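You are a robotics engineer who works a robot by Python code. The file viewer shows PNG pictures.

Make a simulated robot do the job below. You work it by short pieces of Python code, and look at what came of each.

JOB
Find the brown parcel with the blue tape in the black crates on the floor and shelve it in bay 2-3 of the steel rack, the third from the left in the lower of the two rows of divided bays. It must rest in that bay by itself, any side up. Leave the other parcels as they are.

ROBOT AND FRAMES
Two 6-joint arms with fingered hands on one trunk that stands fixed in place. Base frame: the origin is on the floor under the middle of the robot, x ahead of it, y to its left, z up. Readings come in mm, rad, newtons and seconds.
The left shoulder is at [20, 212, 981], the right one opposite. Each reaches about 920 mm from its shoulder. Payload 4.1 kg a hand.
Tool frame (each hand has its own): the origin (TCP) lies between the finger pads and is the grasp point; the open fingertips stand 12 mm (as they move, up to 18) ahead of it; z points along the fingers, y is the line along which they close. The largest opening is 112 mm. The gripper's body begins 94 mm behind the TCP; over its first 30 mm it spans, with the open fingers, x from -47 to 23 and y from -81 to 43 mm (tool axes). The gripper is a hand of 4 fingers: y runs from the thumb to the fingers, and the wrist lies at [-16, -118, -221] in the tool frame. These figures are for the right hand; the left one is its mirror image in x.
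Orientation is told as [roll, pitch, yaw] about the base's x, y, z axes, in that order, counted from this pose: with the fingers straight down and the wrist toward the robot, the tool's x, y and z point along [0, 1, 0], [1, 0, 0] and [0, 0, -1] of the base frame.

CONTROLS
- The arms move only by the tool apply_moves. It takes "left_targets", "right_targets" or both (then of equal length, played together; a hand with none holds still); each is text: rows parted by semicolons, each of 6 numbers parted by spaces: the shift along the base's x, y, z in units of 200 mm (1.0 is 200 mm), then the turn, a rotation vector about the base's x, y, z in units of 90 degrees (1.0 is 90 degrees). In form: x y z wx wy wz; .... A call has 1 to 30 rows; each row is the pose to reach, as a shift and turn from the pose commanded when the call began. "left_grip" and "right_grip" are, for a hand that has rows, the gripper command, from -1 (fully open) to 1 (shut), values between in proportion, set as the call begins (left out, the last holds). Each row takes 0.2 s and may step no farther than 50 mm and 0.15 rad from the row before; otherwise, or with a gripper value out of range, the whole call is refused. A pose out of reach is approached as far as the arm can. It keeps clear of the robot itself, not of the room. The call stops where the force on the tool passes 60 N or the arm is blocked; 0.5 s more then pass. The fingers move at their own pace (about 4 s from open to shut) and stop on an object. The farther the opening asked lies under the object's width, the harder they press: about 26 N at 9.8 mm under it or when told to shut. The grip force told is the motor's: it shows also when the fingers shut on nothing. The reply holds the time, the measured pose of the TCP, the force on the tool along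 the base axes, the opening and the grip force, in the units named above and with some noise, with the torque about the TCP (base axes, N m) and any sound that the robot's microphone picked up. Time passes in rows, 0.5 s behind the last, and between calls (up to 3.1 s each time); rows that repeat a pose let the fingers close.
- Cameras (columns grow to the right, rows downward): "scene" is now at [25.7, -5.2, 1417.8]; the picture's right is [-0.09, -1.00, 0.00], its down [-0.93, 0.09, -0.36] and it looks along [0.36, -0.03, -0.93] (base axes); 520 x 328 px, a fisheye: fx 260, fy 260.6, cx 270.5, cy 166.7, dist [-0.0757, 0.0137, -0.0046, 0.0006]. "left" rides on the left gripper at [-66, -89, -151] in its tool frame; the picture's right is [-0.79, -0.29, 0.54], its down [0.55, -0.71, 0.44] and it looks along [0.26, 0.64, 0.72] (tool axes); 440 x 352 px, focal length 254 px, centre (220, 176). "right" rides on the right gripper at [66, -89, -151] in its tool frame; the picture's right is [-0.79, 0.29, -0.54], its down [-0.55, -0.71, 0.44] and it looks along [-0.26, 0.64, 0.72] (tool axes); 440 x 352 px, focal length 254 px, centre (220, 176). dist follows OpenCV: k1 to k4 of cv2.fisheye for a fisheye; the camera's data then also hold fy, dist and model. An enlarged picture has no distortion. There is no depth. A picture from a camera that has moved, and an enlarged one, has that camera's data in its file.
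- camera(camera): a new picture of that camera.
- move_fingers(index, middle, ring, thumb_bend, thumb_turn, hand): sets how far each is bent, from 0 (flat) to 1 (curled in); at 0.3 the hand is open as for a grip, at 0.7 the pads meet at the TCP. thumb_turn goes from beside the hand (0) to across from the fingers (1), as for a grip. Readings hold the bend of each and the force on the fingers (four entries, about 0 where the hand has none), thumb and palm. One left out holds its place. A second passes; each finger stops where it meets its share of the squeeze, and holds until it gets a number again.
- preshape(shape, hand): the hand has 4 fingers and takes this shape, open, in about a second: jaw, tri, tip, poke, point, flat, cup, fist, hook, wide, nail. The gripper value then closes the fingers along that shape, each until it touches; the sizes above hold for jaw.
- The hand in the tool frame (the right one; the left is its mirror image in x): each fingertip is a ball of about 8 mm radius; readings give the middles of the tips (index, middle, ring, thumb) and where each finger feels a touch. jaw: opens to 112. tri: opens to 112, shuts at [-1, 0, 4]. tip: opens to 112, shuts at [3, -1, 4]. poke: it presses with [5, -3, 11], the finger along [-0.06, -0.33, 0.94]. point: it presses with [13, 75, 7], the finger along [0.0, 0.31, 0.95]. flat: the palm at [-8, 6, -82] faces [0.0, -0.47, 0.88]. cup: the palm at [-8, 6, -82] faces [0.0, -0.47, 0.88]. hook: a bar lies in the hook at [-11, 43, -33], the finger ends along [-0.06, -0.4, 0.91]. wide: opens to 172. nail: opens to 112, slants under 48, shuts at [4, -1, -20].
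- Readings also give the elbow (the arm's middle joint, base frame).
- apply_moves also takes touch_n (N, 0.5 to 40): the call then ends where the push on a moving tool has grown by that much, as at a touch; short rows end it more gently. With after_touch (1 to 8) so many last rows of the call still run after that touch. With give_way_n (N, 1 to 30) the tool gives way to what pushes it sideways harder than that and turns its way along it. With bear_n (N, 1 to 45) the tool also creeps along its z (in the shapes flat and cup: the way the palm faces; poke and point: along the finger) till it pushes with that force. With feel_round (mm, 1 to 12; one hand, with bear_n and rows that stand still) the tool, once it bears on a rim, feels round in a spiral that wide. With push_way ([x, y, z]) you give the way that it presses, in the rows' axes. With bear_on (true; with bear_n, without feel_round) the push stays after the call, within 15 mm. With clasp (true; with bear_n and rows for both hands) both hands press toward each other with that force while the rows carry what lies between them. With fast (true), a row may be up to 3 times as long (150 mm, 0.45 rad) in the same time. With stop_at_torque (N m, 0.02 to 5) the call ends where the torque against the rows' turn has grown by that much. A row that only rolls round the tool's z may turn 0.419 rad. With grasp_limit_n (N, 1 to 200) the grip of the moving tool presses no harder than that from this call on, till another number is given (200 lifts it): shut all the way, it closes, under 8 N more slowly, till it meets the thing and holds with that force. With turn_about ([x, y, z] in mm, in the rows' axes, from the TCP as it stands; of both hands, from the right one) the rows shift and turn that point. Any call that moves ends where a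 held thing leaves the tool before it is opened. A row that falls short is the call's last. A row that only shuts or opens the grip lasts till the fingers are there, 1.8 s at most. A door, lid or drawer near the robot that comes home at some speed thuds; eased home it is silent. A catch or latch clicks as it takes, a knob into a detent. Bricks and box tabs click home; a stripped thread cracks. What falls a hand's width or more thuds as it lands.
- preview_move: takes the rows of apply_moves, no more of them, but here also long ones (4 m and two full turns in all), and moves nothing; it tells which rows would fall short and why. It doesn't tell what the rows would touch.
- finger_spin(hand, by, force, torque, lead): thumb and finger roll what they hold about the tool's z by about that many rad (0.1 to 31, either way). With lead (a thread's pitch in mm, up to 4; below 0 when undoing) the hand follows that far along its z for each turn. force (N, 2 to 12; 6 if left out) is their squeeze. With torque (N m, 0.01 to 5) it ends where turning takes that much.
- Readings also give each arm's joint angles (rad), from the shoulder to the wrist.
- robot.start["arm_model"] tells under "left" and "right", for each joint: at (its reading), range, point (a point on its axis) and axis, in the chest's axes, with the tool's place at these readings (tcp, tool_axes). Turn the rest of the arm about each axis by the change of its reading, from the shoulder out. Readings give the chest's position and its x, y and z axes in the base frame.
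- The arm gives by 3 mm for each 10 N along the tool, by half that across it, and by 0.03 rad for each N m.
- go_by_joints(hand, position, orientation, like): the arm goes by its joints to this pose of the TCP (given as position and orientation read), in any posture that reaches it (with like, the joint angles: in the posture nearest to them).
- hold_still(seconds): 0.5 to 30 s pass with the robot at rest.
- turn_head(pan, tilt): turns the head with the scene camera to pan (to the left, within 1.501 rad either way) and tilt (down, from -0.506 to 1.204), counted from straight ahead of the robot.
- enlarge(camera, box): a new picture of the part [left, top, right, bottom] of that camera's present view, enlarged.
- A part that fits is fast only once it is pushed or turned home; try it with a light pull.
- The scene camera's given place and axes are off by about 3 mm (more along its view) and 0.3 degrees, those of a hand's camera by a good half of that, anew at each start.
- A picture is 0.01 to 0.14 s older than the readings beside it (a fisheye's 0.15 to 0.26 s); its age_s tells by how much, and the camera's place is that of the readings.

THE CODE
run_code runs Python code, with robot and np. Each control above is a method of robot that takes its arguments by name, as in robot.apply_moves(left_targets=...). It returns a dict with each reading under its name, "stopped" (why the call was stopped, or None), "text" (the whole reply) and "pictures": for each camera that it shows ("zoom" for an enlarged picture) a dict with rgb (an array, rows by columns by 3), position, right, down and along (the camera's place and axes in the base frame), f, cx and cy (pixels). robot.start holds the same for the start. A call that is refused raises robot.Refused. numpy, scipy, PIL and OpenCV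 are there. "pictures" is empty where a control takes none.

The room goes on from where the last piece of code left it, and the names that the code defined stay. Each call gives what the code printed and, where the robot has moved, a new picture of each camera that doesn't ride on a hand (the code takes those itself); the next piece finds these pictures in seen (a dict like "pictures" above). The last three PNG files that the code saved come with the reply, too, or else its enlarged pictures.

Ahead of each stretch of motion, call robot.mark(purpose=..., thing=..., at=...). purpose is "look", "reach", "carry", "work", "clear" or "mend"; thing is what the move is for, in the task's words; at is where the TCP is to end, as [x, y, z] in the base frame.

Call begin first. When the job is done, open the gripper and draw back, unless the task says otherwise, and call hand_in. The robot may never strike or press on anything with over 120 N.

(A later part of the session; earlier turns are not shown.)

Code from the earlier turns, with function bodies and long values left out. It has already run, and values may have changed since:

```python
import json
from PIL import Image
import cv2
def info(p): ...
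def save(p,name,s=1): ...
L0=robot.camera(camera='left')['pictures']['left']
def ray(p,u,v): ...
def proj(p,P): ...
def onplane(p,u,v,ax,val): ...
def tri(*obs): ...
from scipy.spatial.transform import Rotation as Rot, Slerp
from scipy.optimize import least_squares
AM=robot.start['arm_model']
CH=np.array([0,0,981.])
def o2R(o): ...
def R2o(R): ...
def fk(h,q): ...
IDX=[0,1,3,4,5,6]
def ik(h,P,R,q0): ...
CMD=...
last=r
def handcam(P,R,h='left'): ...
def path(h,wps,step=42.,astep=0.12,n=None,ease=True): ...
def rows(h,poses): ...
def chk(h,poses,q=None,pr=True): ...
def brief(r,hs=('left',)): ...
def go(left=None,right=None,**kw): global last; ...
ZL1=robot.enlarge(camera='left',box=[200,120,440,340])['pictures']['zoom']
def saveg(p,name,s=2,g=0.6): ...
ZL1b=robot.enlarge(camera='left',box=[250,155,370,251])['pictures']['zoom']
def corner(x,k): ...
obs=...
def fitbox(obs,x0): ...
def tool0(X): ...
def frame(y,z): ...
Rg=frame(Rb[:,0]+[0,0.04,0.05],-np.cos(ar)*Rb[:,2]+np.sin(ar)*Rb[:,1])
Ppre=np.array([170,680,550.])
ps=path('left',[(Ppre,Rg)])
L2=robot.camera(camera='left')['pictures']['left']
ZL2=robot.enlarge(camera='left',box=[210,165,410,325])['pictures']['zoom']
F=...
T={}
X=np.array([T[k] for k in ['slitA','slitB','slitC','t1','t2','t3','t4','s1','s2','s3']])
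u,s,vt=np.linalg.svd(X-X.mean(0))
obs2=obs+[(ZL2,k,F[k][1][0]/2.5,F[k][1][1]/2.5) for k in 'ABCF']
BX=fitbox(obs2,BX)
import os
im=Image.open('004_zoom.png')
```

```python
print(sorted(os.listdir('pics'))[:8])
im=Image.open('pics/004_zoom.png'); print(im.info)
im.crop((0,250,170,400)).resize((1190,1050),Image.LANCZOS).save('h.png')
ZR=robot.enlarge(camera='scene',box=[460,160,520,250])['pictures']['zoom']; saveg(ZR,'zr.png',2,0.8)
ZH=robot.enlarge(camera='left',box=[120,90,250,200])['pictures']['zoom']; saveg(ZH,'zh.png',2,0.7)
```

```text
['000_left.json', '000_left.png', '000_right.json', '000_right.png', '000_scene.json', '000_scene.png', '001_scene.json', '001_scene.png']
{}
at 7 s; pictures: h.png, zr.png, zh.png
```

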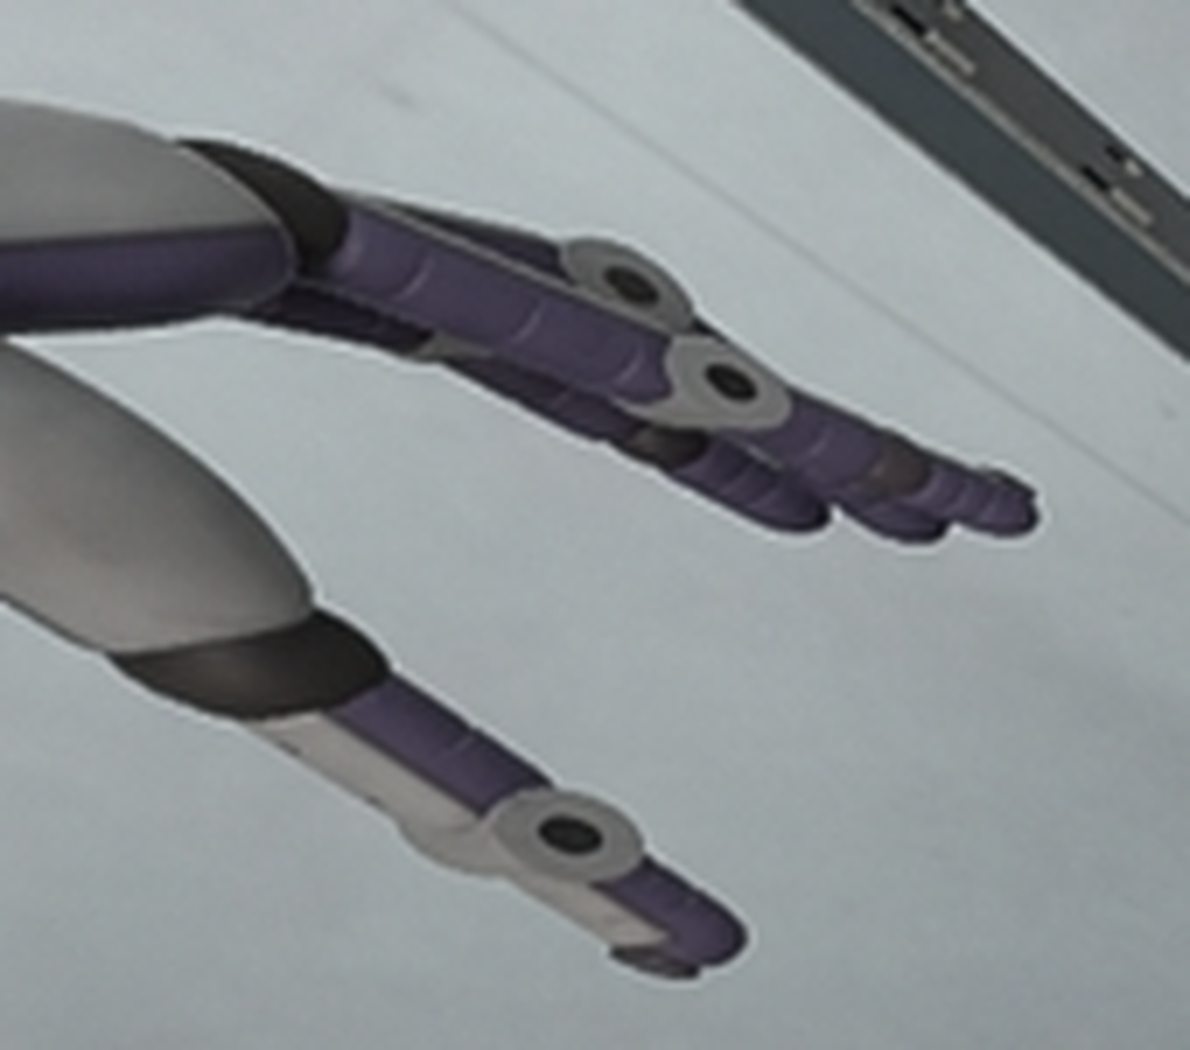

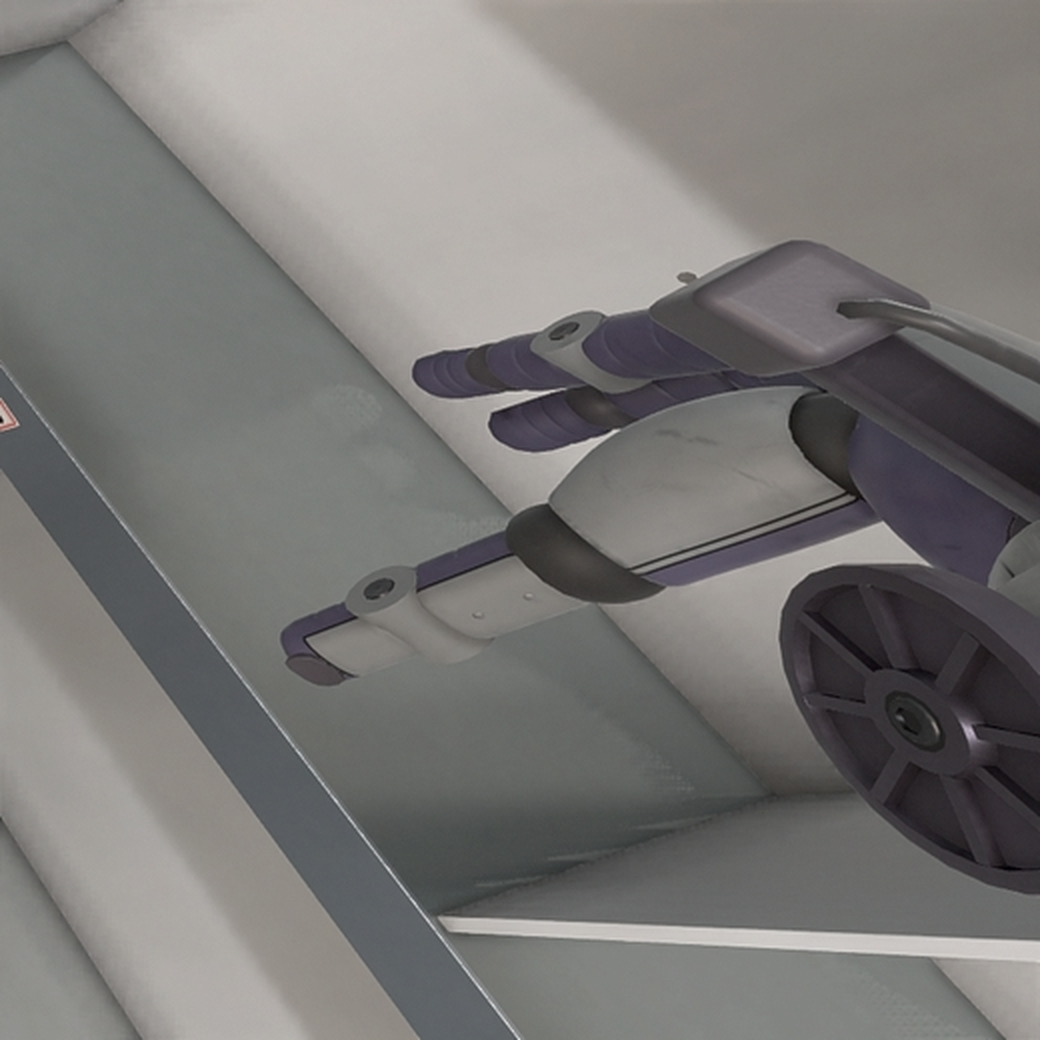

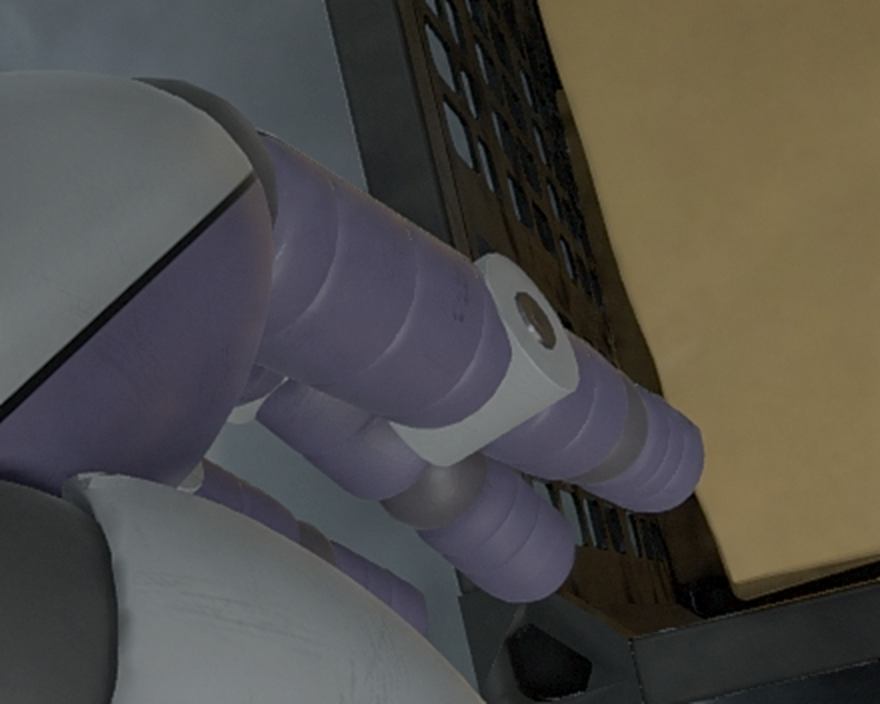

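```python
j=json.load(open('pics/004_zoom.json')); print(j)
Z4={k:(np.array(v) if isinstance(v,list) else v) for k,v in j.items()}
def z4(u,v): return (Z4,u/7,250+v/7)
ZH0=dict(L0); ZH0.update(f=ZH['f'],cx=ZH['cx'],cy=ZH['cy'])
for n,a,b in [('thumb cap',(570,835),(L0,516/2,606/2)),('index cap',(731,382),(ZH0,536/2,319/2)),('index dip',(890,462),(ZH0,590/2,425/2)),('index tip',(985,505),(ZH0,648/2,455/2)),('thumb ball',(240,650),(L0,395/2,552/2))]:
    X,e=tri(z4(*a),b); print(n,tool0(X),e)
print('index inner',[tool0(onplane(*z4(u,v),1,486.1-13)).tolist() for u,v in [(310,280),(450,335),(620,400),(740,435),(850,487),(960,522),(1000,535)]])
print('index outer',[tool0(onplane(*z4(u,v),1,486.1-13)).tolist() for u,v in [(230,143),(340,195),(680,335),(790,390),(910,440),(1010,470)]])
print('thumb inner',[tool0(onplane(*z4(u,v),1,486.1)).tolist() for u,v in [(30,350),(180,440),(290,560),(380,660),(460,722),(550,785),(650,858),(735,915)]])
print('thumb outer',[tool0(onplane(*z4(u,v),1,486.1)).tolist() for u,v in [(110,660),(250,725),(400,820),(620,945)]])
```

```text
{'position': [25.7, -5.2, 1417.8], 'right': [-0.0929, -0.9957, 0.0], 'down': [-0.928, 0.0866, -0.3624], 'along': [0.3608, -0.0337, -0.932], 'f': 200.6, 'cx': 430.1, 'cy': 430.1, 'age_s': 0.184}
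thumb cap [-15. -59. -23.] [0.1, 0.1]
index cap [-25.  46. -42.] [0.2, 0.2]
index dip [-16.  57. -15.] [0.3, 0.3]
index tip [-16.  61.   0.] [0.6, 0.6]
thumb ball [ -9. -47. -60.] [0.6, 0.6]
index inner [[-13.0, 24.0, -79.0], [-13.0, 29.0, -65.0], [-13.0, 36.0, -46.0], [-13.0, 43.0, -32.0], [-13.0, 47.0, -16.0], [-13.0, 55.0, 0.0], [-13.0, 58.0, 7.0]]
index outer [[-13.0, 41.0, -93.0], [-13.0, 43.0, -82.0], [-13.0, 57.0, -45.0], [-13.0, 60.0, -30.0], [-13.0, 67.0, -12.0], [-13.0, 76.0, 3.0]]
thumb inner [[-0.0, -6.0, -88.0], [-0.0, -9.0, -74.0], [-0.0, -22.0, -58.0], [-0.0, -33.0, -45.0], [-0.0, -38.0, -34.0], [-0.0, -43.0, -21.0], [-0.0, -50.0, -6.0], [-0.0, -55.0, 8.0]]
thumb outer [[-0.0, -53.0, -65.0], [-0.0, -55.0, -51.0], [-0.0, -62.0, -33.0], [-0.0, -70.0, -3.0]]
at 7 s; pictures: none, as the robot has not moved
```

```python
Xc=X.mean(0) if X.ndim==2 else None
Xs=np.array([T[k] for k in ['slitA','slitB','slitC','t1','t2','t3','t4','s1','s2','s3']]); Xc=Xs.mean(0); nT=np.linalg.svd(Xs-Xc)[2][2]; nT*=np.sign(nT[2])
def onpl(p,u,v,c,n):
    o,d=ray(p,u,v); return o+d*((c-o)@n)/(d@n)
AB2=np.array([onpl(ZL2,u/2.5,v/2.5,Xc,nT) for u,v in [(110,388),(200,336),(300,279),(360,237),(420,200),(500,158),(590,113)]])
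AB1=np.array([onpl(ZL1b,u/2.5,v/2.5,Xc,nT) for u,v in [(300,97),(420,119),(540,145),(640,157),(760,182),(905,221)]])
CD2=np.array([onpl(ZL2,u/2.5,v/2.5,Xc,nT) for u,v in [(320,757),(450,697),(560,641),(680,573),(800,516),(860,490)]])
CD1=np.array([onpl(ZL1b,u/2.5,v/2.5,Xc,nT) for u,v in [(110,376),(240,405),(350,438),(500,476),(650,510),(775,546)]])
uL=(AB2[0]-AB2[-1])+(CD1[0]-CD1[-1]); uL/=np.linalg.norm(uL); vW=np.cross(uL,nT)
Otop=(AB2[0]+AB2[-1]+CD1[0]+CD1[-1])/4
RP=np.array([uL,vW,nT]); print(Otop,RP)
for n,E in [('AB2',AB2),('AB1',AB1),('CD2',CD2),('CD1',CD1)]: print(n,np.round((E-Otop)@RP.T,1)[:,:2].tolist())
print('rim outer',[np.round(onplane(ZL2,u/2.5,v/2.5,2,321)).tolist() for u,v in [(150,290),(340,228),(630,135),(962,25)]])
print('rim inner',[np.round(onplane(ZL2,u/2.5,v/2.5,2,321)).tolist() for u,v in [(690,185),(980,92)]])
print('front crate rim',[np.round(onplane(ZL2,u/2.5,v/2.5,2,321)).tolist() for u,v in [(40,198),(690,45)]])
print('rim pt',tri((ZL2,146/2.5,291/2.5),(ZL1b,401/2.5,69/2.5)),tri((ZL2,980/2.5,92/2.5),(ZL1,722/2,314/2)))
ds=[np.linalg.norm(fk('left',[0,0,0,e,0,0,0])[2][5]-[20,212,981]) for e in (0.035,0.1,0.2,0.3,0.5)]; print(np.round(ds))
```

```text
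[105.63885228 636.33764264 393.42579268] [[-0.21638837  0.93953998 -0.26540665]
 [ 0.77776374  0.00157142 -0.62855477]
 [ 0.59013527  0.34243561  0.73108017]]
AB2 [[76.9, 55.2], [45.3, 54.5], [12.3, 53.7], [-7.4, 55.2], [-25.9, 55.4], [-48.7, 53.8], [-72.8, 51.5]]
AB1 [[78.5, 54.8], [44.7, 54.7], [12.5, 53.1], [-11.4, 55.3], [-39.9, 54.2], [-72.8, 50.0]]
CD2 [[48.8, -54.7], [15.3, -54.6], [-11.7, -53.6], [-40.1, -51.4], [-65.7, -51.1], [-77.8, -51.4]]
CD1 [[74.2, -55.2], [40.4, -53.1], [12.5, -53.9], [-21.9, -53.0], [-53.3, -51.1], [-78.3, -51.5]]
rim outer [[152.0, 690.0, 321.0], [150.0, 632.0, 321.0], [146.0, 547.0, 321.0], [144.0, 453.0, 321.0]]
rim inner [[128.0, 537.0, 321.0], [125.0, 456.0, 321.0]]
front crate rim [[189.0, 711.0, 321.0], [164.0, 522.0, 321.0]]
rim pt (array([151.4, 693. , 313.6]), [1.1, 1.1]) (array([127.1, 460.9, 332.2]), [0.5, 0.5])
[657. 659. 660. 660. 654.]
at 7 s; pictures: none, as the robot has not moved
```

```python
Rg=frame(vW,-nT); Pg=Otop-12*uL-14*nT+1*vW
print(Pg,R2o(Rg),ik('left',Pg,Rg,last['left_joint angles']))
robot.mark(purpose='reach',thing='the brown parcel with the blue tape',at=np.round(Pg).tolist())
r=robot.preshape(shape='wide',hand='left'); print(r['left_fingertips'],r['left_bend'],r['left_gripper_width'])
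ps=path('left',[(Pg+55*nT,Rg)],step=28)
r=go(left=ps,left_grip=-0.6)
print(r['left_fingertips'],r['left_bend'])
L3=robot.camera(camera='left')['pictures']['left']
def overlay(p,pts,name,s=2,g=0.6):
    a=(255*(p['rgb']/255.)**g).astype(np.uint8); a=cv2.resize(a,None,fx=s,fy=s,interpolation=cv2.INTER_CUBIC)
    for k,P in pts.items():
        u,v=proj(p,P)*s; cv2.circle(a,(int(u),int(v)),4,(255,0,0),1); cv2.putText(a,k,(int(u)+5,int(v)),0,0.4,(255,0,0))
    Image.fromarray(a).save(name)
overlay(L3,T,'l3.png',2.5)
```

```text
[100.75138261 620.27063568 385.7469954 ] [-0.34823852  0.67969363  0.00202043] (array([ 1.27440527,  1.47737342,  0.        ,  0.86751616, -0.03705036,
        0.72725663, -1.02940857]), np.float64(4.349292622507984e-13))
[[-15.3, 92.1, -18.9], [10.6, 88.9, -14.5], [37.1, 90.6, -18.6], [-3.0, -91.2, -17.2]] [0.13, 0.16, 0.14, 0.0, 1.0] 168.2
t 9.8 stopped None
  left position [134.4, 640.0, 423.7]
  left orientation [-0.348, 0.681, 0.003]
  left force [0.0, 0.1, 0.6]
  left ft_torque [0.04, -0.01, -0.01]
  left gripper_width 137.4
  left grip_force 0.1
  left finger forces [0.1, 0.1, 0.0, 0.0, 0.1, 0.1]
  left joint angles [1.227, 1.407, 0.0, 0.864, -0.038, 0.803, -0.979]
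 > left joints allow a turn about the tool's z of: [0.175, -0.175]
[[-12.6, 76.0, -4.3], [11.0, 76.9, -2.9], [35.7, 76.8, -7.9], [0.1, -77.0, -5.1]] [0.24, 0.24, 0.23, 0.0, 1.0]
at 10 s; pictures: scene, l3.png
```

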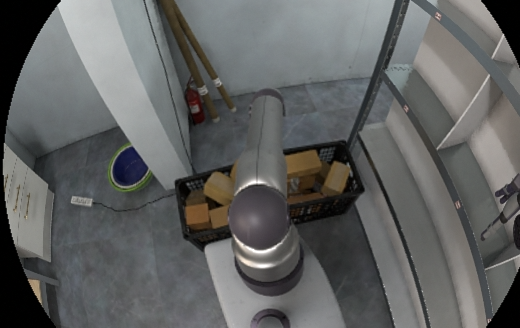

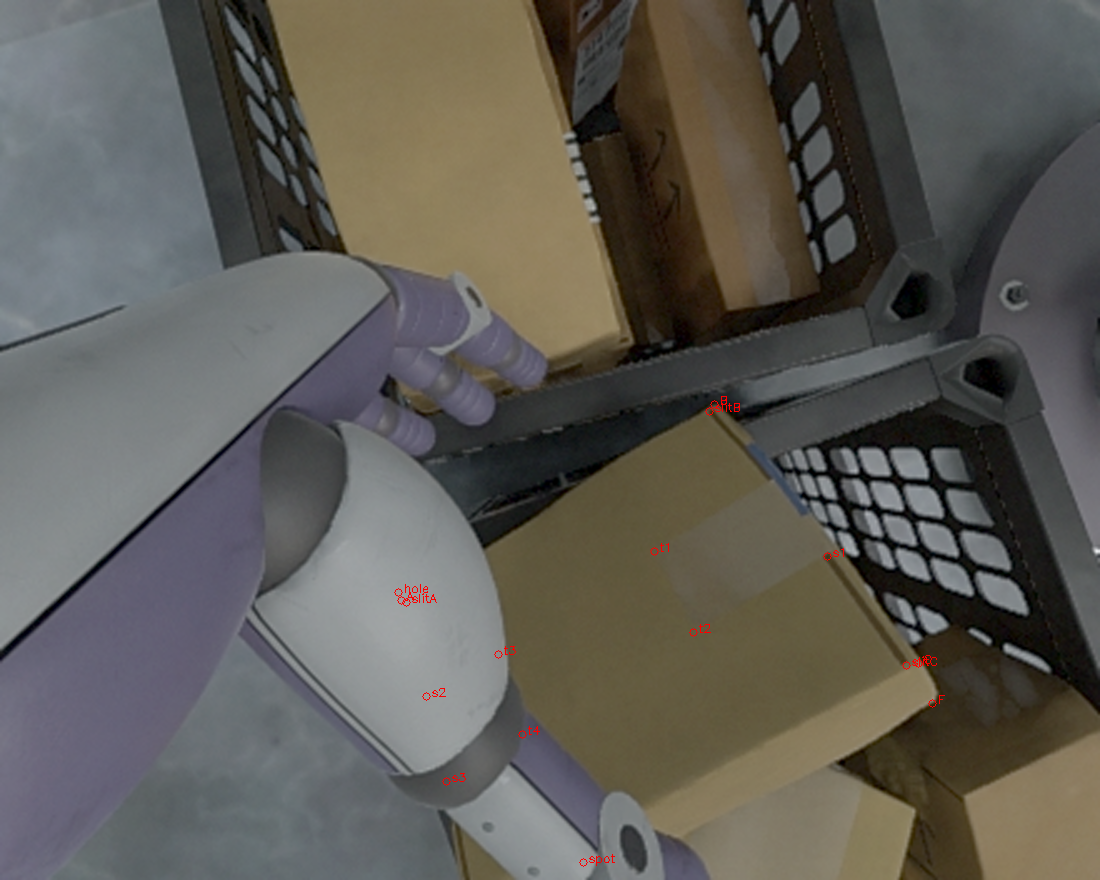

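```python
Pg=Otop-12*uL-16*nT+0*vW
r=go(left=path('left',[(Pg,Rg)],step=15,ease=False),touch_n=5)
if not r['stopped']:
    r=go(left=[CMD['left']],left_grip=1.0)
    print(r['text'])
L4=robot.camera(camera='left')['pictures']['left']; overlay(L4,T,'l4.png',2.5)
```

```text
t 12.6 stopped None
  left position [99.0, 617.6, 384.8]
  left orientation [-0.347, 0.682, 0.006]
  left force [0.1, -0.2, -0.2]
  left ft_torque [0.0, 0.01, 0.03]
  left gripper_width 137.5
  left grip_force 0.0
  left finger forces [0.0, 0.0, 0.0, 0.0, 0.0, 0.0]
  left joint angles [1.276, 1.471, 0.0, 0.888, -0.038, 0.71, -1.028]
 > left joints allow a turn about the tool's z of: [0.175, -0.175]
t 14.7 stopped None
  left position [99.0, 617.7, 385.3]
  left orientation [-0.352, 0.681, 0.001]
  left force [0.0, 0.0, 1.5]
  left ft_torque [-0.12, 0.11, -0.1]
  left gripper_width 111.2
  left grip_force 26.0
  left finger forces [14.3, 8.2, 5.7, 0.0, 29.0, 0.0]
  left joint angles [1.276, 1.473, 0.0, 0.885, -0.038, 0.717, -1.03]
 > left_touch: [[-12.9, 59.9, -13.3], [11.1, 59.3, 3.9], [33.8, 57.4, -9.0], [-1.0, -52.8, -12.3]]
 > left joints allow a turn about the tool's z of: [0.175, -0.175]
t: 14.7
left_position: [99.0, 617.7, 385.3]
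left_orientation: [-0.352, 0.681, 0.001]
left_force: [0.0, 0.0, 1.5]
left_mean force: [0.72, -0.03, -0.12]
left_ft_torque: [-0.12, 0.11, -0.1]
left_gripper_width: 111.2
left_grip_force: 26.0
left_shape: wide
left_bend: [0.29, 0.3, 0.3, 0.34, 0.97]
left_finger forces: [14.3, 8.2, 5.7, 0.0, 29.0, 0.0]
left_fingertips: [[-11.9, 66.5, -0.6], [11.3, 64.3, 4.9], [34.2, 64.4, -0.2], [-0.7, -61.8, 3.1]]
left_touch: [[-12.9, 59.9, -13.3], [11.1, 59.3, 3.9], [33.8, 57.4, -9.0], [-1.0, -52.8, -12.3]]
left_joint angles: [1.276, 1.473, 0.0, 0.885, -0.038, 0.717, -1.03]
left_elbow: [129.6, 546.5, 860.0]
right_position: [464.1, -0.1, 1067.0]
right_orientation: [0.0, 0.001, 0.317]
right_force: [0.6, -0.2, 0.0]
right_mean force: [0.11, -0.16, 0.0]
right_ft_torque: [-0.02, 0.03, 0.01]
right_gripper_width: 111.6
right_grip_force: 0.1
right_shape: jaw
right_bend: [0.3, 0.3, 0.3, 0.3, 0.97]
right_finger forces: [0.1, 0.0, 0.1, 0.0, 0.0, 0.1]
right_fingertips: [[12.2, 62.6, 3.6], [-10.9, 63.8, 3.6], [-33.7, 64.0, -0.4], [0.6, -63.5, 2.1]]
right_joint angles: [-0.749, 0.311, 0.0, 1.925, -0.829, 0.677, 0.929]
right_elbow: [130.5, -235.1, 1339.3]
left joints allow a turn about the tool's z of: [0.175, -0.175]
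chest position: [0.7, -0.2, 981.0]
chest axes: [[1.0, 0.0, 0.0], [0.0, 1.0, 0.0], [0.0, 0.0, 1.0]]
head pan, tilt: [1.248, 1.049]
at 15 s; pictures: scene, l4.png
```

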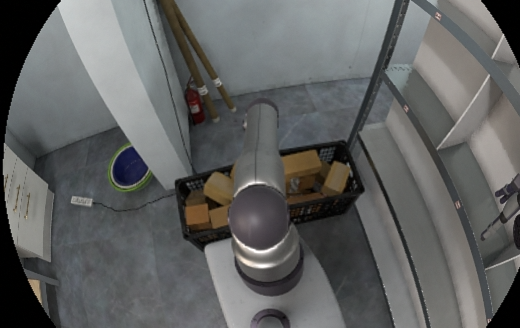

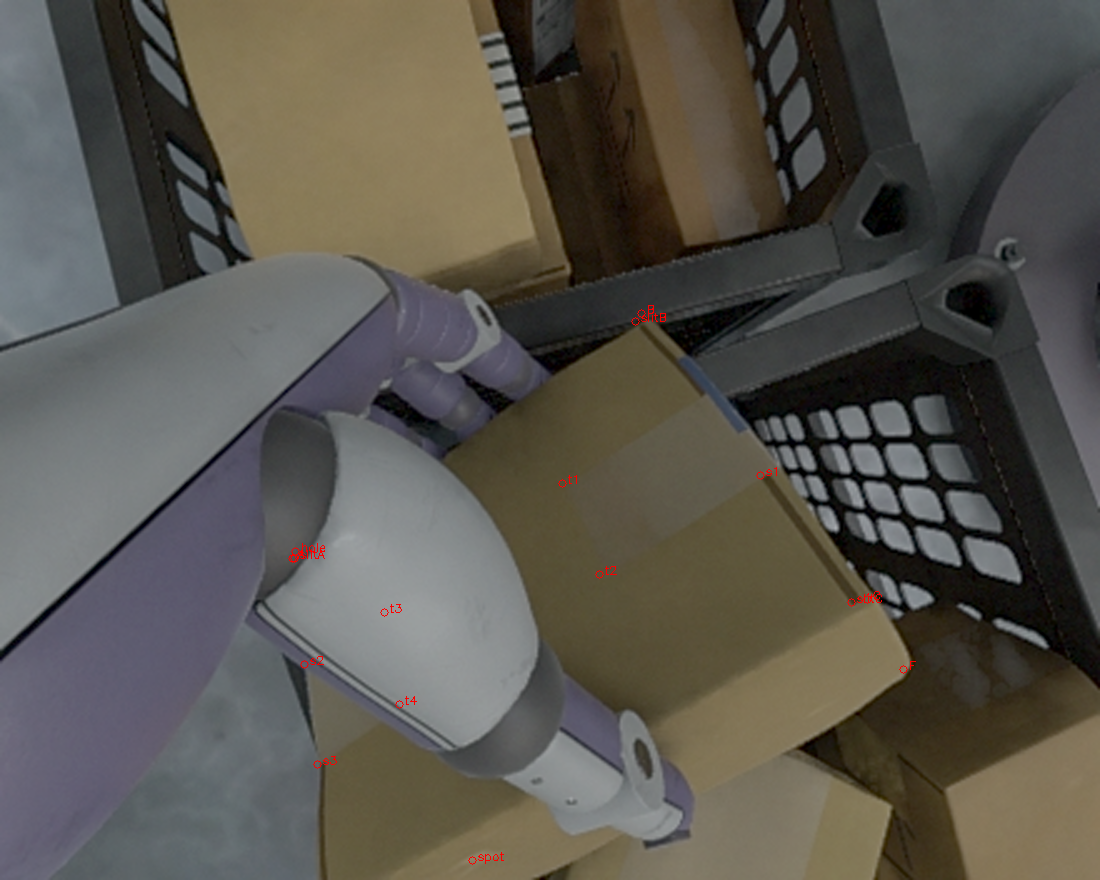

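```python
robot.mark(purpose='carry',thing='the brown parcel with the blue tape',at=[630,-260,950])
ps=[(Pg+[0,0,z],Rg) for z in (4,10,18,28,40,52,60)]
r=go(left=ps)
print(r['left_fingertips'])
c=robot.camera(camera='left'); L5=c['pictures']['left']; print([k for k in c])
P4,R4=np.array([99.0,617.7,385.3]),o2R([-0.352,0.681,0.001])
Tt={k:R4.T@(v-P4) for k,v in T.items() if k!='hole'}
def cur(r=None,h='left'):
    r=r or last; return np.array(r[h+'_position']),o2R(r[h+'_orientation'])
def Tw():
    P,R=cur(); return {k:P+R@v for k,v in Tt.items()}
overlay(L5,Tw(),'l5.png',2.5)
```

```text
t 16.6 stopped None
  left position [98.7, 617.2, 444.3]
  left orientation [-0.347, 0.677, 0.006]
  left force [-0.1, 0.2, -4.3]
  left ft_torque [-0.02, -0.1, -0.04]
  left gripper_width 111.6
  left grip_force 26.0
  left finger forces [14.2, 9.2, 6.6, 0.0, 27.5, 0.0]
  left joint angles [1.269, 1.278, 0.0, 1.154, -0.038, 0.637, -1.019]
 > left_touch: [[-12.0, 59.4, -12.3], [10.3, 58.5, 3.9], [34.8, 58.0, -9.7], [-1.3, -52.4, -10.9]]
 > left joints allow a turn about the tool's z of: [0.524, -0.175]
[[-11.9, 66.5, -0.6], [10.6, 65.4, 4.0], [34.9, 65.0, -0.2], [-0.7, -61.8, 3.1]]
['stopped', 'text', 'taken', 'pictures']
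at 17 s; pictures: scene, l5.png
```

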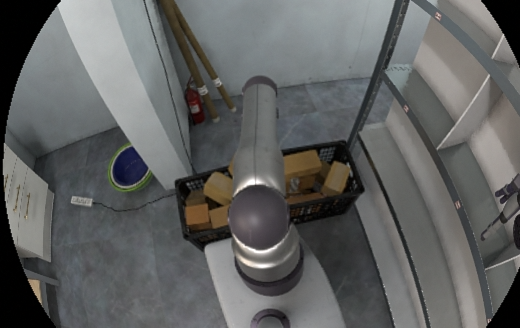

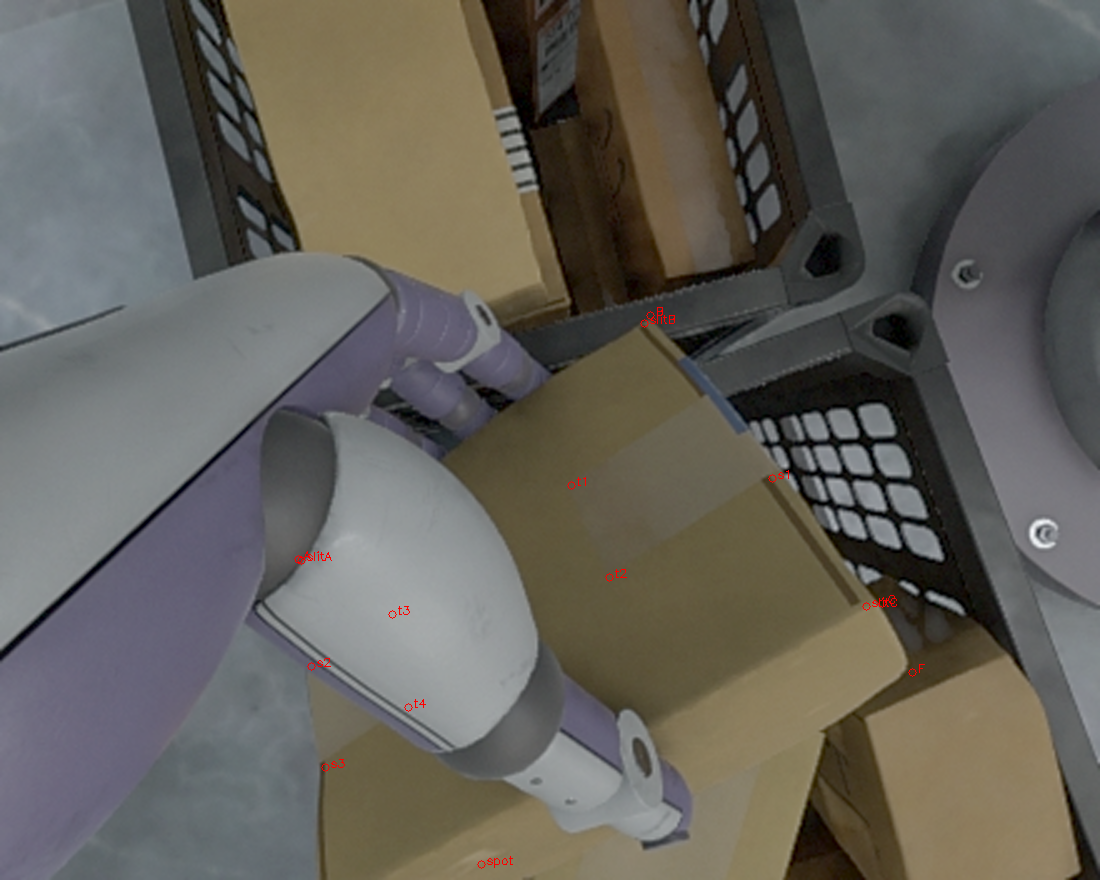

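```python
def hs(psi,pitch=0):
    psi=np.radians(psi);pt=np.radians(pitch)
    return frame([-np.sin(psi),np.cos(psi),0],[np.cos(psi)*np.cos(pt),np.sin(psi)*np.cos(pt),-np.sin(pt)])
BOXT=np.array([[x,y,z] for x in(-64,89) for y in(-54,54) for z in(-14,80)],float)
for q0 in ([-0.9,1.3,0,1,1.5,1,-1],[-0.9,1.3,0,1,-1.5,1,0],[-0.9,1.3,0,1,1.5,-1,0],[-0.9,1.3,0,1,-1.5,-1,0],[-0.9,1.3,0,1,-2,1,2.5],[-0.9,1.3,0,1,-2,1,-2.5]):
    q,e=ik('left',np.array([638,-295,950.]),hs(-30),q0); print(np.round(q[IDX],2),round(e,1),np.round(fk('left',q)[2][3]))
```

```text
[-0.93  1.54  0.68  1.19 -1.19  0.39] 0.0 [ 244.  -78. 1058.]
[-0.83  1.49  1.17 -2.16  1.34 -2.31] 0.0 [ 273.  -49. 1069.]
[-0.93  1.54  0.68  1.19 -1.19  0.39] 0.0 [ 244.  -78. 1058.]
[-0.93  1.54  0.68  1.19 -1.19  0.39] 0.0 [ 244.  -78. 1058.]
[-0.91  1.9   0.03 -1.66  1.13  3.  ] 77.1 [229. -93. 927.]
[-0.83  1.49  1.17 -2.16  1.34 -2.31] 0.0 [ 273.  -49. 1069.]
at 17 s; pictures: none, as the robot has not moved
```

```python
from scipy.spatial.transform import RotationSpline
from scipy.interpolate import PchipInterpolator
E0=np.array([578,-237.]); eu=np.array([612-570,196+352.]); eu/=np.linalg.norm(eu); en=np.array([eu[1],-eu[0]])
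def depth(P): return (np.asarray(P)[...,:2]-E0)@en
qa,_=ik('left',np.array([130,600,600.]),Rg,last['left_joint angles'])
Ppi=np.array([450,-235,995.]); Rpi=hs(-32,15)
qb,e=ik('left',Ppi,Rpi,[-0.83,1.49,0,1.17,-2.16,1.34,-2.31]); print(qa,qb,e)
for t in np.linspace(0,1,11):
    q=qa+(qb-qa)*t; P,R,pts=fk('left',q); B=P+BOXT@R.T
    print(np.round(P),'g in tool',np.round(-R[2],2),'z',np.round(R[:,2],2),'depth',round(depth(B).max()),'zmin',round(B[:,2].min()),'wr',np.round(pts[5]),'el',np.round(pts[3]))
```

```text
[ 1.168874    0.86584556  0.          1.57653682 -0.05383744  0.63308332
 -0.90835063] [-1.13174035  0.99704508  0.          2.02673046 -1.82052639  1.38067557
 -2.1989661 ] 4.155853361610626e-13
[130. 600. 600.] g in tool [0.27 0.63 0.73] z [-0.59 -0.34 -0.73] depth -443 zmin 484 wr [165. 691. 832.] el [ 140.  551. 1085.]
[198. 567. 613.] g in tool [0.33 0.61 0.72] z [-0.69 -0.05 -0.72] depth -375 zmin 493 wr [277. 644. 839.] el [ 203.  519. 1092.]
[265. 536. 632.] g in tool [0.37 0.59 0.72] z [-0.64  0.27 -0.72] depth -283 zmin 510 wr [376. 571. 855.] el [ 257.  474. 1104.]
[336. 499. 657.] g in tool [0.39 0.58 0.71] z [-0.44  0.55 -0.71] depth -212 zmin 534 wr [455. 477. 878.] el [ 300.  417. 1120.]
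[411. 450. 689.] g in tool [0.41 0.59 0.69] z [-0.13  0.71 -0.69] depth -115 zmin 565 wr [508. 366. 906.] el [ 328.  353. 1139.]
[484. 381. 730.] g in tool [0.47 0.61 0.64] z [ 0.22  0.73 -0.64] depth -28 zmin 604 wr [531. 245. 937.] el [ 340.  284. 1160.]
[545. 287. 779.] g in tool [0.55 0.61 0.57] z [ 0.55  0.61 -0.57] depth 41 zmin 651 wr [521. 123. 968.] el [ 336.  213. 1182.]
[581. 169. 833.] g in tool [0.67 0.56 0.48] z [ 0.79  0.38 -0.48] depth 69 zmin 705 wr [478.   7. 996.] el [ 314.  145. 1202.]
[583.  35. 891.] g in tool [0.81 0.44 0.4 ] z [ 0.91  0.08 -0.4 ] depth 91 zmin 764 wr [ 407.  -93. 1018.] el [ 277.   82. 1220.]
[ 540. -105.  947.] g in tool [0.91 0.25 0.32] z [ 0.92 -0.23 -0.32] depth 53 zmin 826 wr [ 312. -170. 1032.] el [ 225.   29. 1235.]
[ 450. -235.  995.] g in tool [ 0.97 -0.    0.26] z [ 0.82 -0.51 -0.26] depth -20 zmin 888 wr [ 202. -220. 1036.] el [ 161.  -12. 1245.]
at 17 s; pictures: none, as the robot has not moved
```

```python
def spath(h,wps,step=42.,astep=0.11,start=None,n=None):
    P0,R0_=start or CMD[h]
    Ps=np.array([P0]+[np.array(w[0],float) for w in wps]); Rs=Rot.from_matrix(np.array([R0_]+[w[1] for w in wps]))
    d=np.array([max(np.linalg.norm(Ps[i+1]-Ps[i])/step,(Rs[i+1]*Rs[i].inv()).magnitude()/astep) for i in range(len(wps))]); s=np.r_[0,np.cumsum(d)]
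    fp=PchipInterpolator(s,Ps); fr=RotationSpline(s,Rs); ss=np.linspace(0,s[-1],600); PP=fp(ss); RR=fr(ss)
    dd=np.maximum(np.linalg.norm(np.diff(PP,axis=0),axis=1)/step,(RR[1:]*RR[:-1].inv()).magnitude()/astep); cs=np.r_[0,np.cumsum(dd)]
    n=n or int(np.ceil(cs[-1]+2)); w=np.ones(n); w[0]=w[-1]=0.3; w[1]=w[-2]=0.7
    t=np.interp(np.cumsum(w)/w.sum()*cs[-1],cs,ss)
    return [(fp(x),fr(x).as_matrix()) for x in t]
def chk2(ps,q=None):
    q=np.array(last['left_joint angles']) if q is None else q
    for P,R in ps:
        q,e=ik('left',P,R,q); pts=fk('left',q)[2]; B=P+BOXT@R.T
        print(np.round(P),np.round(q[IDX],2),round(e,1),'g',np.round(-R[2],2),'dep',round(depth(B).max()),'zmin',round(B[:,2].min()),'ymax',round(B[:,1].max()),'wr',np.round(pts[5]))
    return q
Wa=[([115,610,560],Rg),([270,490,780],o2R([0,0.4,0.25])),([400,250,920],o2R([0.25,0.2,0.45]))]
Wb=[([440,-20,975],hs(-42,58)),([470,-220,990],hs(-33,32)),([560,-285,985],hs(-30,10)),([638,-295,970],hs(-30,0))]
pa=spath('left',Wa); q=chk2(pa); print()
pb=spath('left',Wb,start=pa[-1],step=36); q=chk2(pb,q)
```

```text
[ 99. 619. 457.] [ 1.26  1.25  1.19 -0.04  0.64 -1.01] 0.0 g [0.27 0.63 0.73] dep -475 zmin 341 ymax 708 wr [134. 711. 689.]
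[102. 618. 485.] [ 1.25  1.17  1.28 -0.05  0.63 -1.  ] 0.0 g [0.27 0.63 0.73] dep -472 zmin 369 ymax 707 wr [137. 710. 717.]
[108. 615. 525.] [ 1.23  1.06  1.39 -0.05  0.63 -0.97] 0.0 g [0.27 0.63 0.73] dep -466 zmin 409 ymax 703 wr [144. 707. 756.]
[116. 609. 564.] [ 1.21  0.96  1.49 -0.05  0.62 -0.95] 0.0 g [0.26 0.63 0.73] dep -457 zmin 448 ymax 698 wr [151. 700. 796.]
[130. 601. 601.] [ 1.17  0.85  1.61 -0.04  0.59 -0.93] 0.0 g [0.25 0.61 0.75] dep -443 zmin 486 ymax 691 wr [160. 686. 836.]
[148. 589. 634.] [ 1.13  0.74  1.73 -0.03  0.53 -0.89] 0.0 g [0.22 0.59 0.78] dep -422 zmin 521 ymax 680 wr [171. 666. 873.]
[170. 574. 665.] [ 1.07  0.64  1.84 -0.03  0.46 -0.83] 0.0 g [0.18 0.56 0.81] dep -399 zmin 554 ymax 667 wr [184. 641. 907.]
[193. 557. 694.] [ 1.    0.55  1.95 -0.06  0.39 -0.74] 0.0 g [0.15 0.52 0.84] dep -374 zmin 585 ymax 653 wr [198. 613. 939.]
[217. 539. 721.] [ 0.92  0.46  2.07 -0.14  0.3  -0.58] 0.0 g [0.1  0.49 0.87] dep -348 zmin 616 ymax 636 wr [212. 582. 969.]
[241. 519. 747.] [ 0.83  0.37  2.21 -0.39  0.2  -0.26] 0.0 g [0.06 0.44 0.89] dep -323 zmin 646 ymax 618 wr [226. 548. 996.]
[263. 497. 772.] [ 0.84  0.27  2.41 -1.33  0.08  0.68] 0.0 g [0.01 0.4  0.92] dep -298 zmin 676 ymax 597 wr [ 240.  513. 1022.]
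[284. 473. 797.] [ 0.83  0.2   2.47 -1.88  0.1   1.25] 0.0 g [-0.03  0.36  0.93] dep -274 zmin 701 ymax 574 wr [ 253.  474. 1046.]
[303. 446. 820.] [ 0.69  0.15  2.51 -1.87  0.19  1.35] 0.0 g [-0.07  0.33  0.94] dep -252 zmin 722 ymax 547 wr [ 267.  436. 1068.]
[322. 417. 841.] [ 0.52  0.11  2.54 -1.75  0.3   1.38] 0.0 g [-0.1   0.31  0.95] dep -231 zmin 742 ymax 519 wr [ 282.  396. 1088.]
[339. 386. 860.] [ 0.33  0.1   2.55 -1.61  0.42  1.41] 0.0 g [-0.13  0.28  0.95] dep -210 zmin 760 ymax 491 wr [ 297.  355. 1106.]
[355. 354. 878.] [ 0.14  0.1   2.54 -1.49  0.54  1.45] 0.0 g [-0.16  0.26  0.95] dep -191 zmin 777 ymax 461 wr [ 312.  314. 1122.]
[371. 320. 894.] [-0.03  0.13  2.51 -1.38  0.66  1.5 ] 0.0 g [-0.19  0.24  0.95] dep -172 zmin 792 ymax 430 wr [ 326.  272. 1136.]
[386. 286. 908.] [-0.19  0.17  2.46 -1.28  0.76  1.55] 0.0 g [-0.22  0.22  0.95] dep -154 zmin 806 ymax 397 wr [ 339.  228. 1148.]
[396. 261. 916.] [-0.28  0.21  2.41 -1.23  0.83  1.58] 0.0 g [-0.23  0.21  0.95] dep -142 zmin 814 ymax 374 wr [ 348.  197. 1155.]
[400. 250. 920.] [-0.32  0.23  2.39 -1.21  0.86  1.6 ] 0.0 g [-0.24  0.2   0.95] dep -136 zmin 818 ymax 364 wr [ 352.  184. 1158.]

[401. 242. 922.] [-0.34  0.23  2.4  -1.21  0.86  1.64] 0.0 g [-0.22  0.19  0.96] dep -134 zmin 822 ymax 354 wr [ 349.  179. 1160.]
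[404. 222. 928.] [-0.38  0.22  2.41 -1.21  0.84  1.73] 0.0 g [-0.16  0.16  0.97] dep -128 zmin 831 ymax 332 wr [ 342.  167. 1165.]
[408. 195. 935.] [-0.44  0.21  2.42 -1.23  0.83  1.88] 0.0 g [-0.07  0.13  0.99] dep -121 zmin 845 ymax 299 wr [ 331.  151. 1171.]
[412. 167. 942.] [-0.49  0.21  2.44 -1.27  0.81  2.04] 0.0 g [0.01 0.1  1.  ] dep -114 zmin 856 ymax 272 wr [ 321.  133. 1174.]
[416. 139. 949.] [-0.55  0.22  2.45 -1.32  0.8   2.22] 0.0 g [0.1  0.07 0.99] dep -107 zmin 856 ymax 244 wr [ 310.  113. 1175.]
[421. 111. 955.] [-0.61  0.24  2.46 -1.37  0.8   2.41] 0.0 g [0.19 0.05 0.98] dep -94 zmin 857 ymax 215 wr [ 299.   92. 1174.]
[425.  81. 960.] [-0.66  0.27  2.47 -1.44  0.82  2.6 ] 0.0 g [0.28 0.03 0.96] dep -81 zmin 857 ymax 184 wr [ 289.   68. 1172.]
[430.  49. 966.] [-0.72  0.31  2.46 -1.49  0.84  2.8 ] 0.0 g [0.37 0.02 0.93] dep -68 zmin 858 ymax 150 wr [ 280.   42. 1168.]
[435.  16. 971.] [-0.79  0.37  2.44 -1.54  0.87  2.98] 0.0 g [0.45 0.01 0.89] dep -56 zmin 859 ymax 114 wr [ 271.   13. 1161.]
[440. -18. 975.] [-0.86  0.43  2.34 -1.46  0.91  3.  ] 16.8 g [0.53 0.   0.85] dep -45 zmin 860 ymax 77 wr [ 275.  -21. 1170.]
[444. -53. 978.] [-0.92  0.5   2.23 -1.39  0.95  3.  ] 32.4 g [ 0.59 -0.    0.81] dep -36 zmin 861 ymax 40 wr [ 279.  -57. 1178.]
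[448. -87. 982.] [-0.97  0.57  2.11 -1.33  0.99  3.  ] 44.9 g [ 0.64 -0.    0.77] dep -28 zmin 863 ymax 3 wr [ 282.  -95. 1183.]
[ 451. -121.  985.] [-1.02  0.65  1.99 -1.28  1.03  3.  ] 55.9 g [ 0.69 -0.    0.73] dep -21 zmin 865 ymax -33 wr [ 284. -133. 1185.]
[ 456. -156.  987.] [-1.06  0.74  1.85 -1.25  1.08  3.  ] 66.9 g [ 0.74 -0.    0.68] dep -13 zmin 868 ymax -71 wr [ 286. -173. 1186.]
[ 461. -190.  989.] [-1.09  0.85  1.69 -1.23  1.14  3.  ] 79.5 g [0.79 0.   0.61] dep -4 zmin 870 ymax -108 wr [ 289. -216. 1183.]
[ 470. -220.  990.] [-1.11  0.97  1.49 -1.24  1.21  3.  ] 95.4 g [0.85 0.   0.53] dep 6 zmin 872 ymax -142 wr [ 294. -260. 1177.]
[ 485. -242.  990.] [-1.12  1.12  1.25 -1.26  1.29  3.  ] 109.2 g [ 0.9  -0.    0.44] dep 21 zmin 874 ymax -169 wr [ 305. -304. 1162.]
[ 508. -262.  988.] [-1.13  1.82  0.03 -1.4   1.52  2.81] 101.2 g [ 0.94 -0.    0.34] dep 44 zmin 877 ymax -193 wr [ 306. -374. 1073.]
[ 538. -278.  987.] [-1.09  1.88  0.03 -1.51  1.42  2.95] 83.8 g [ 0.97 -0.    0.24] dep 70 zmin 881 ymax -213 wr [ 323. -370. 1037.]
[ 571. -287.  984.] [-1.03  1.89  0.03 -1.59  1.32  3.  ] 69.4 g [0.99 0.   0.14] dep 100 zmin 884 ymax -227 wr [ 349. -357. 1023.]
[ 604. -293.  978.] [-0.97  1.89  0.03 -1.64  1.22  3.  ] 65.4 g [1.   0.   0.07] dep 130 zmin 883 ymax -236 wr [ 378. -339. 1018.]
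[ 628. -295.  972.] [-0.93  1.88  0.03 -1.66  1.16  3.  ] 68.3 g [1.   0.   0.02] dep 151 zmin 882 ymax -240 wr [ 398. -326. 1015.]
[ 638. -295.  970.] [-0.91  1.88  0.03 -1.67  1.13  3.  ] 70.9 g [ 1.  0. -0.] dep 160 zmin 881 ymax -241 wr [ 406. -320. 1014.]
at 17 s; pictures: none, as the robot has not moved
```

```python
m=AM['left']; PT=np.array(m['point'])[IDX]; AX=np.array(m['axis'])[IDX]; AX/=np.linalg.norm(AX,axis=1)[:,None]; AT=np.array(m['at'])[IDX]
def fkv(Q):
    n=len(Q); R=np.tile(np.eye(3),(n,1,1)); t=np.zeros((n,3)); pts=[]
    for i in range(6):
        pts.append(R@PT[i]+t+CH); Ri=Rot.from_rotvec(np.outer(Q[:,i]-AT[i],AX[i])).as_matrix()
        t=t+np.einsum('nij,nj->ni',R,PT[i]-Ri@PT[i]); R=R@Ri
    return R@np.array(m['tcp'])+t+CH,R@np.array(m['tool_axes']).T,np.stack(pts,1)
qa,_=ik('left',np.array([104,616,520.]),Rg,last['left_joint angles'])
Ppi=np.array([440,-285,995.]); Rpi=hs(-36,16)
qb,e=ik('left',Ppi,Rpi,[-0.83,1.49,0,1.17,-2.16,1.34,-2.31]); print(qb,e)
N=20
def full(x): return np.vstack([qa[IDX],x.reshape(-1,6),qb[IDX]])
def cost(x):
    Q=full(x); P,R,pts=fkv(Q); B=P[:,None]+np.einsum('nij,kj->nki',R,BOXT); rl=lambda v:np.maximum(v,0)
    lim=np.interp(np.arange(N+1),[0,N-4,N],[-75,-75,-25])
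    return np.concatenate([np.diff(Q,axis=0).ravel()*2,np.diff(Q,2,axis=0).ravel()*6,np.diff(P,axis=0).ravel()/120,np.diff(P,2,axis=0).ravel()/25,np.diff(R,axis=0).ravel()*2,
       rl(depth(B)-lim[:,None]).ravel()/15,rl(0.5-Q[:,4])*10,rl(Q[:,2]-2.38)*10,rl(-2.7-Q[:,5])*10,(P[1,:2]-P[0,:2])/40])
x0=np.linspace(qa[IDX],qb[IDX],N+1)[1:-1].ravel()
s=least_squares(cost,x0); Q=full(s.x); P,R,pts=fkv(Q)
for i in range(N+1):
    B=P[i]+BOXT@R[i].T
    print(np.round(P[i]),np.round(Q[i],2),'g',np.round(-R[i][2],2),'dep',round(depth(B).max()),'zmin',round(B[:,2].min()),'wr',np.round(pts[i,4]),'el',np.round(pts[i,2]))
```

```text
[-1.17508986  1.04947634  0.          1.90342173 -1.81434995  1.32579733
 -2.28515505] 1.8733281243554898e-13
[104. 616. 520.] [ 1.24  1.07  1.38 -0.05  0.62 -0.99] g [0.27 0.63 0.73] dep -470 zmin 404 wr [139. 707. 752.] el [ 131.  568. 1007.]
[122. 596. 543.] [ 1.15  1.05  1.44 -0.17  0.71 -0.98] g [0.33 0.66 0.68] dep -463 zmin 424 wr [188. 694. 765.] el [ 159.  557. 1020.]
[144. 571. 566.] [ 1.04  1.03  1.5  -0.28  0.79 -0.98] g [0.4  0.68 0.62] dep -442 zmin 444 wr [245. 667. 776.] el [ 192.  540. 1033.]
[169. 542. 589.] [ 0.91  1.02  1.57 -0.37  0.88 -0.97] g [0.48 0.68 0.56] dep -406 zmin 465 wr [303. 626. 784.] el [ 227.  517. 1045.]
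[196. 509. 612.] [ 0.76  1.02  1.63 -0.44  0.96 -0.97] g [0.55 0.66 0.5 ] dep -373 zmin 487 wr [360. 571. 792.] el [ 264.  486. 1056.]
[223. 474. 635.] [ 0.6   1.03  1.7  -0.5   1.03 -0.97] g [0.62 0.64 0.45] dep -344 zmin 509 wr [410. 501. 801.] el [ 299.  446. 1067.]
[250. 436. 659.] [ 0.43  1.04  1.77 -0.55  1.1  -0.98] g [0.67 0.61 0.41] dep -307 zmin 533 wr [450. 421. 812.] el [ 329.  398. 1079.]
[276. 396. 683.] [ 0.24  1.06  1.83 -0.59  1.16 -1.  ] g [0.72 0.58 0.38] dep -263 zmin 557 wr [474. 333. 824.] el [ 353.  341. 1092.]
[300. 355. 707.] [ 0.06  1.09  1.88 -0.61  1.22 -1.02] g [0.75 0.55 0.35] dep -227 zmin 582 wr [483. 242. 838.] el [ 366.  278. 1106.]
[323. 311. 731.] [-0.14  1.11  1.93 -0.64  1.27 -1.06] g [0.78 0.53 0.33] dep -198 zmin 607 wr [475. 153. 854.] el [ 367.  212. 1121.]
[343. 266. 755.] [-0.33  1.13  1.96 -0.67  1.31 -1.12] g [0.81 0.5  0.31] dep -178 zmin 632 wr [452.  70. 870.] el [ 354.  148. 1137.]
[361. 218. 779.] [-0.51  1.15  2.   -0.71  1.35 -1.18] g [0.83 0.48 0.29] dep -151 zmin 657 wr [419.  -2. 886.] el [ 330.   90. 1152.]
[377. 168. 803.] [-0.68  1.16  2.02 -0.76  1.38 -1.26] g [0.85 0.45 0.27] dep -125 zmin 682 wr [378. -63. 902.] el [ 297.   41. 1166.]
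[390. 116. 827.] [-0.83  1.16  2.04 -0.83  1.41 -1.35] g [0.88 0.41 0.25] dep -108 zmin 707 wr [ 334. -112.  917.] el [ 260.    3. 1179.]
[401.  62. 851.] [-0.96  1.16  2.06 -0.91  1.44 -1.46] g [0.9  0.37 0.24] dep -99 zmin 732 wr [ 292. -150.  932.] el [ 223.  -22. 1190.]
[409.   6. 875.] [-1.07  1.14  2.06 -1.02  1.45 -1.57] g [0.92 0.32 0.23] dep -87 zmin 757 wr [ 255. -179.  948.] el [ 191.  -37. 1201.]
[416. -52. 898.] [-1.14  1.12  2.06 -1.14  1.46 -1.7 ] g [0.94 0.26 0.23] dep -74 zmin 782 wr [ 225. -200.  966.] el [ 167.  -44. 1211.]
[ 423. -111.  922.] [-1.18  1.1   2.05 -1.28  1.46 -1.83] g [0.95 0.21 0.24] dep -68 zmin 807 wr [ 204. -217.  985.] el [ 151.  -44. 1220.]
[ 429. -170.  946.] [-1.2   1.08  2.02 -1.45  1.43 -1.98] g [0.96 0.15 0.25] dep -53 zmin 832 wr [ 192. -231. 1004.] el [ 144.  -41. 1228.]
[ 434. -228.  970.] [-1.2   1.06  1.97 -1.62  1.39 -2.13] g [0.96 0.08 0.26] dep -36 zmin 859 wr [ 189. -243. 1023.] el [ 144.  -36. 1232.]
[ 440. -285.  995.] [-1.18  1.05  1.9  -1.81  1.33 -2.29] g [0.96 0.   0.28] dep -25 zmin 887 wr [ 195. -253. 1040.] el [ 152.  -31. 1233.]
at 17 s; pictures: none, as the robot has not moved
```

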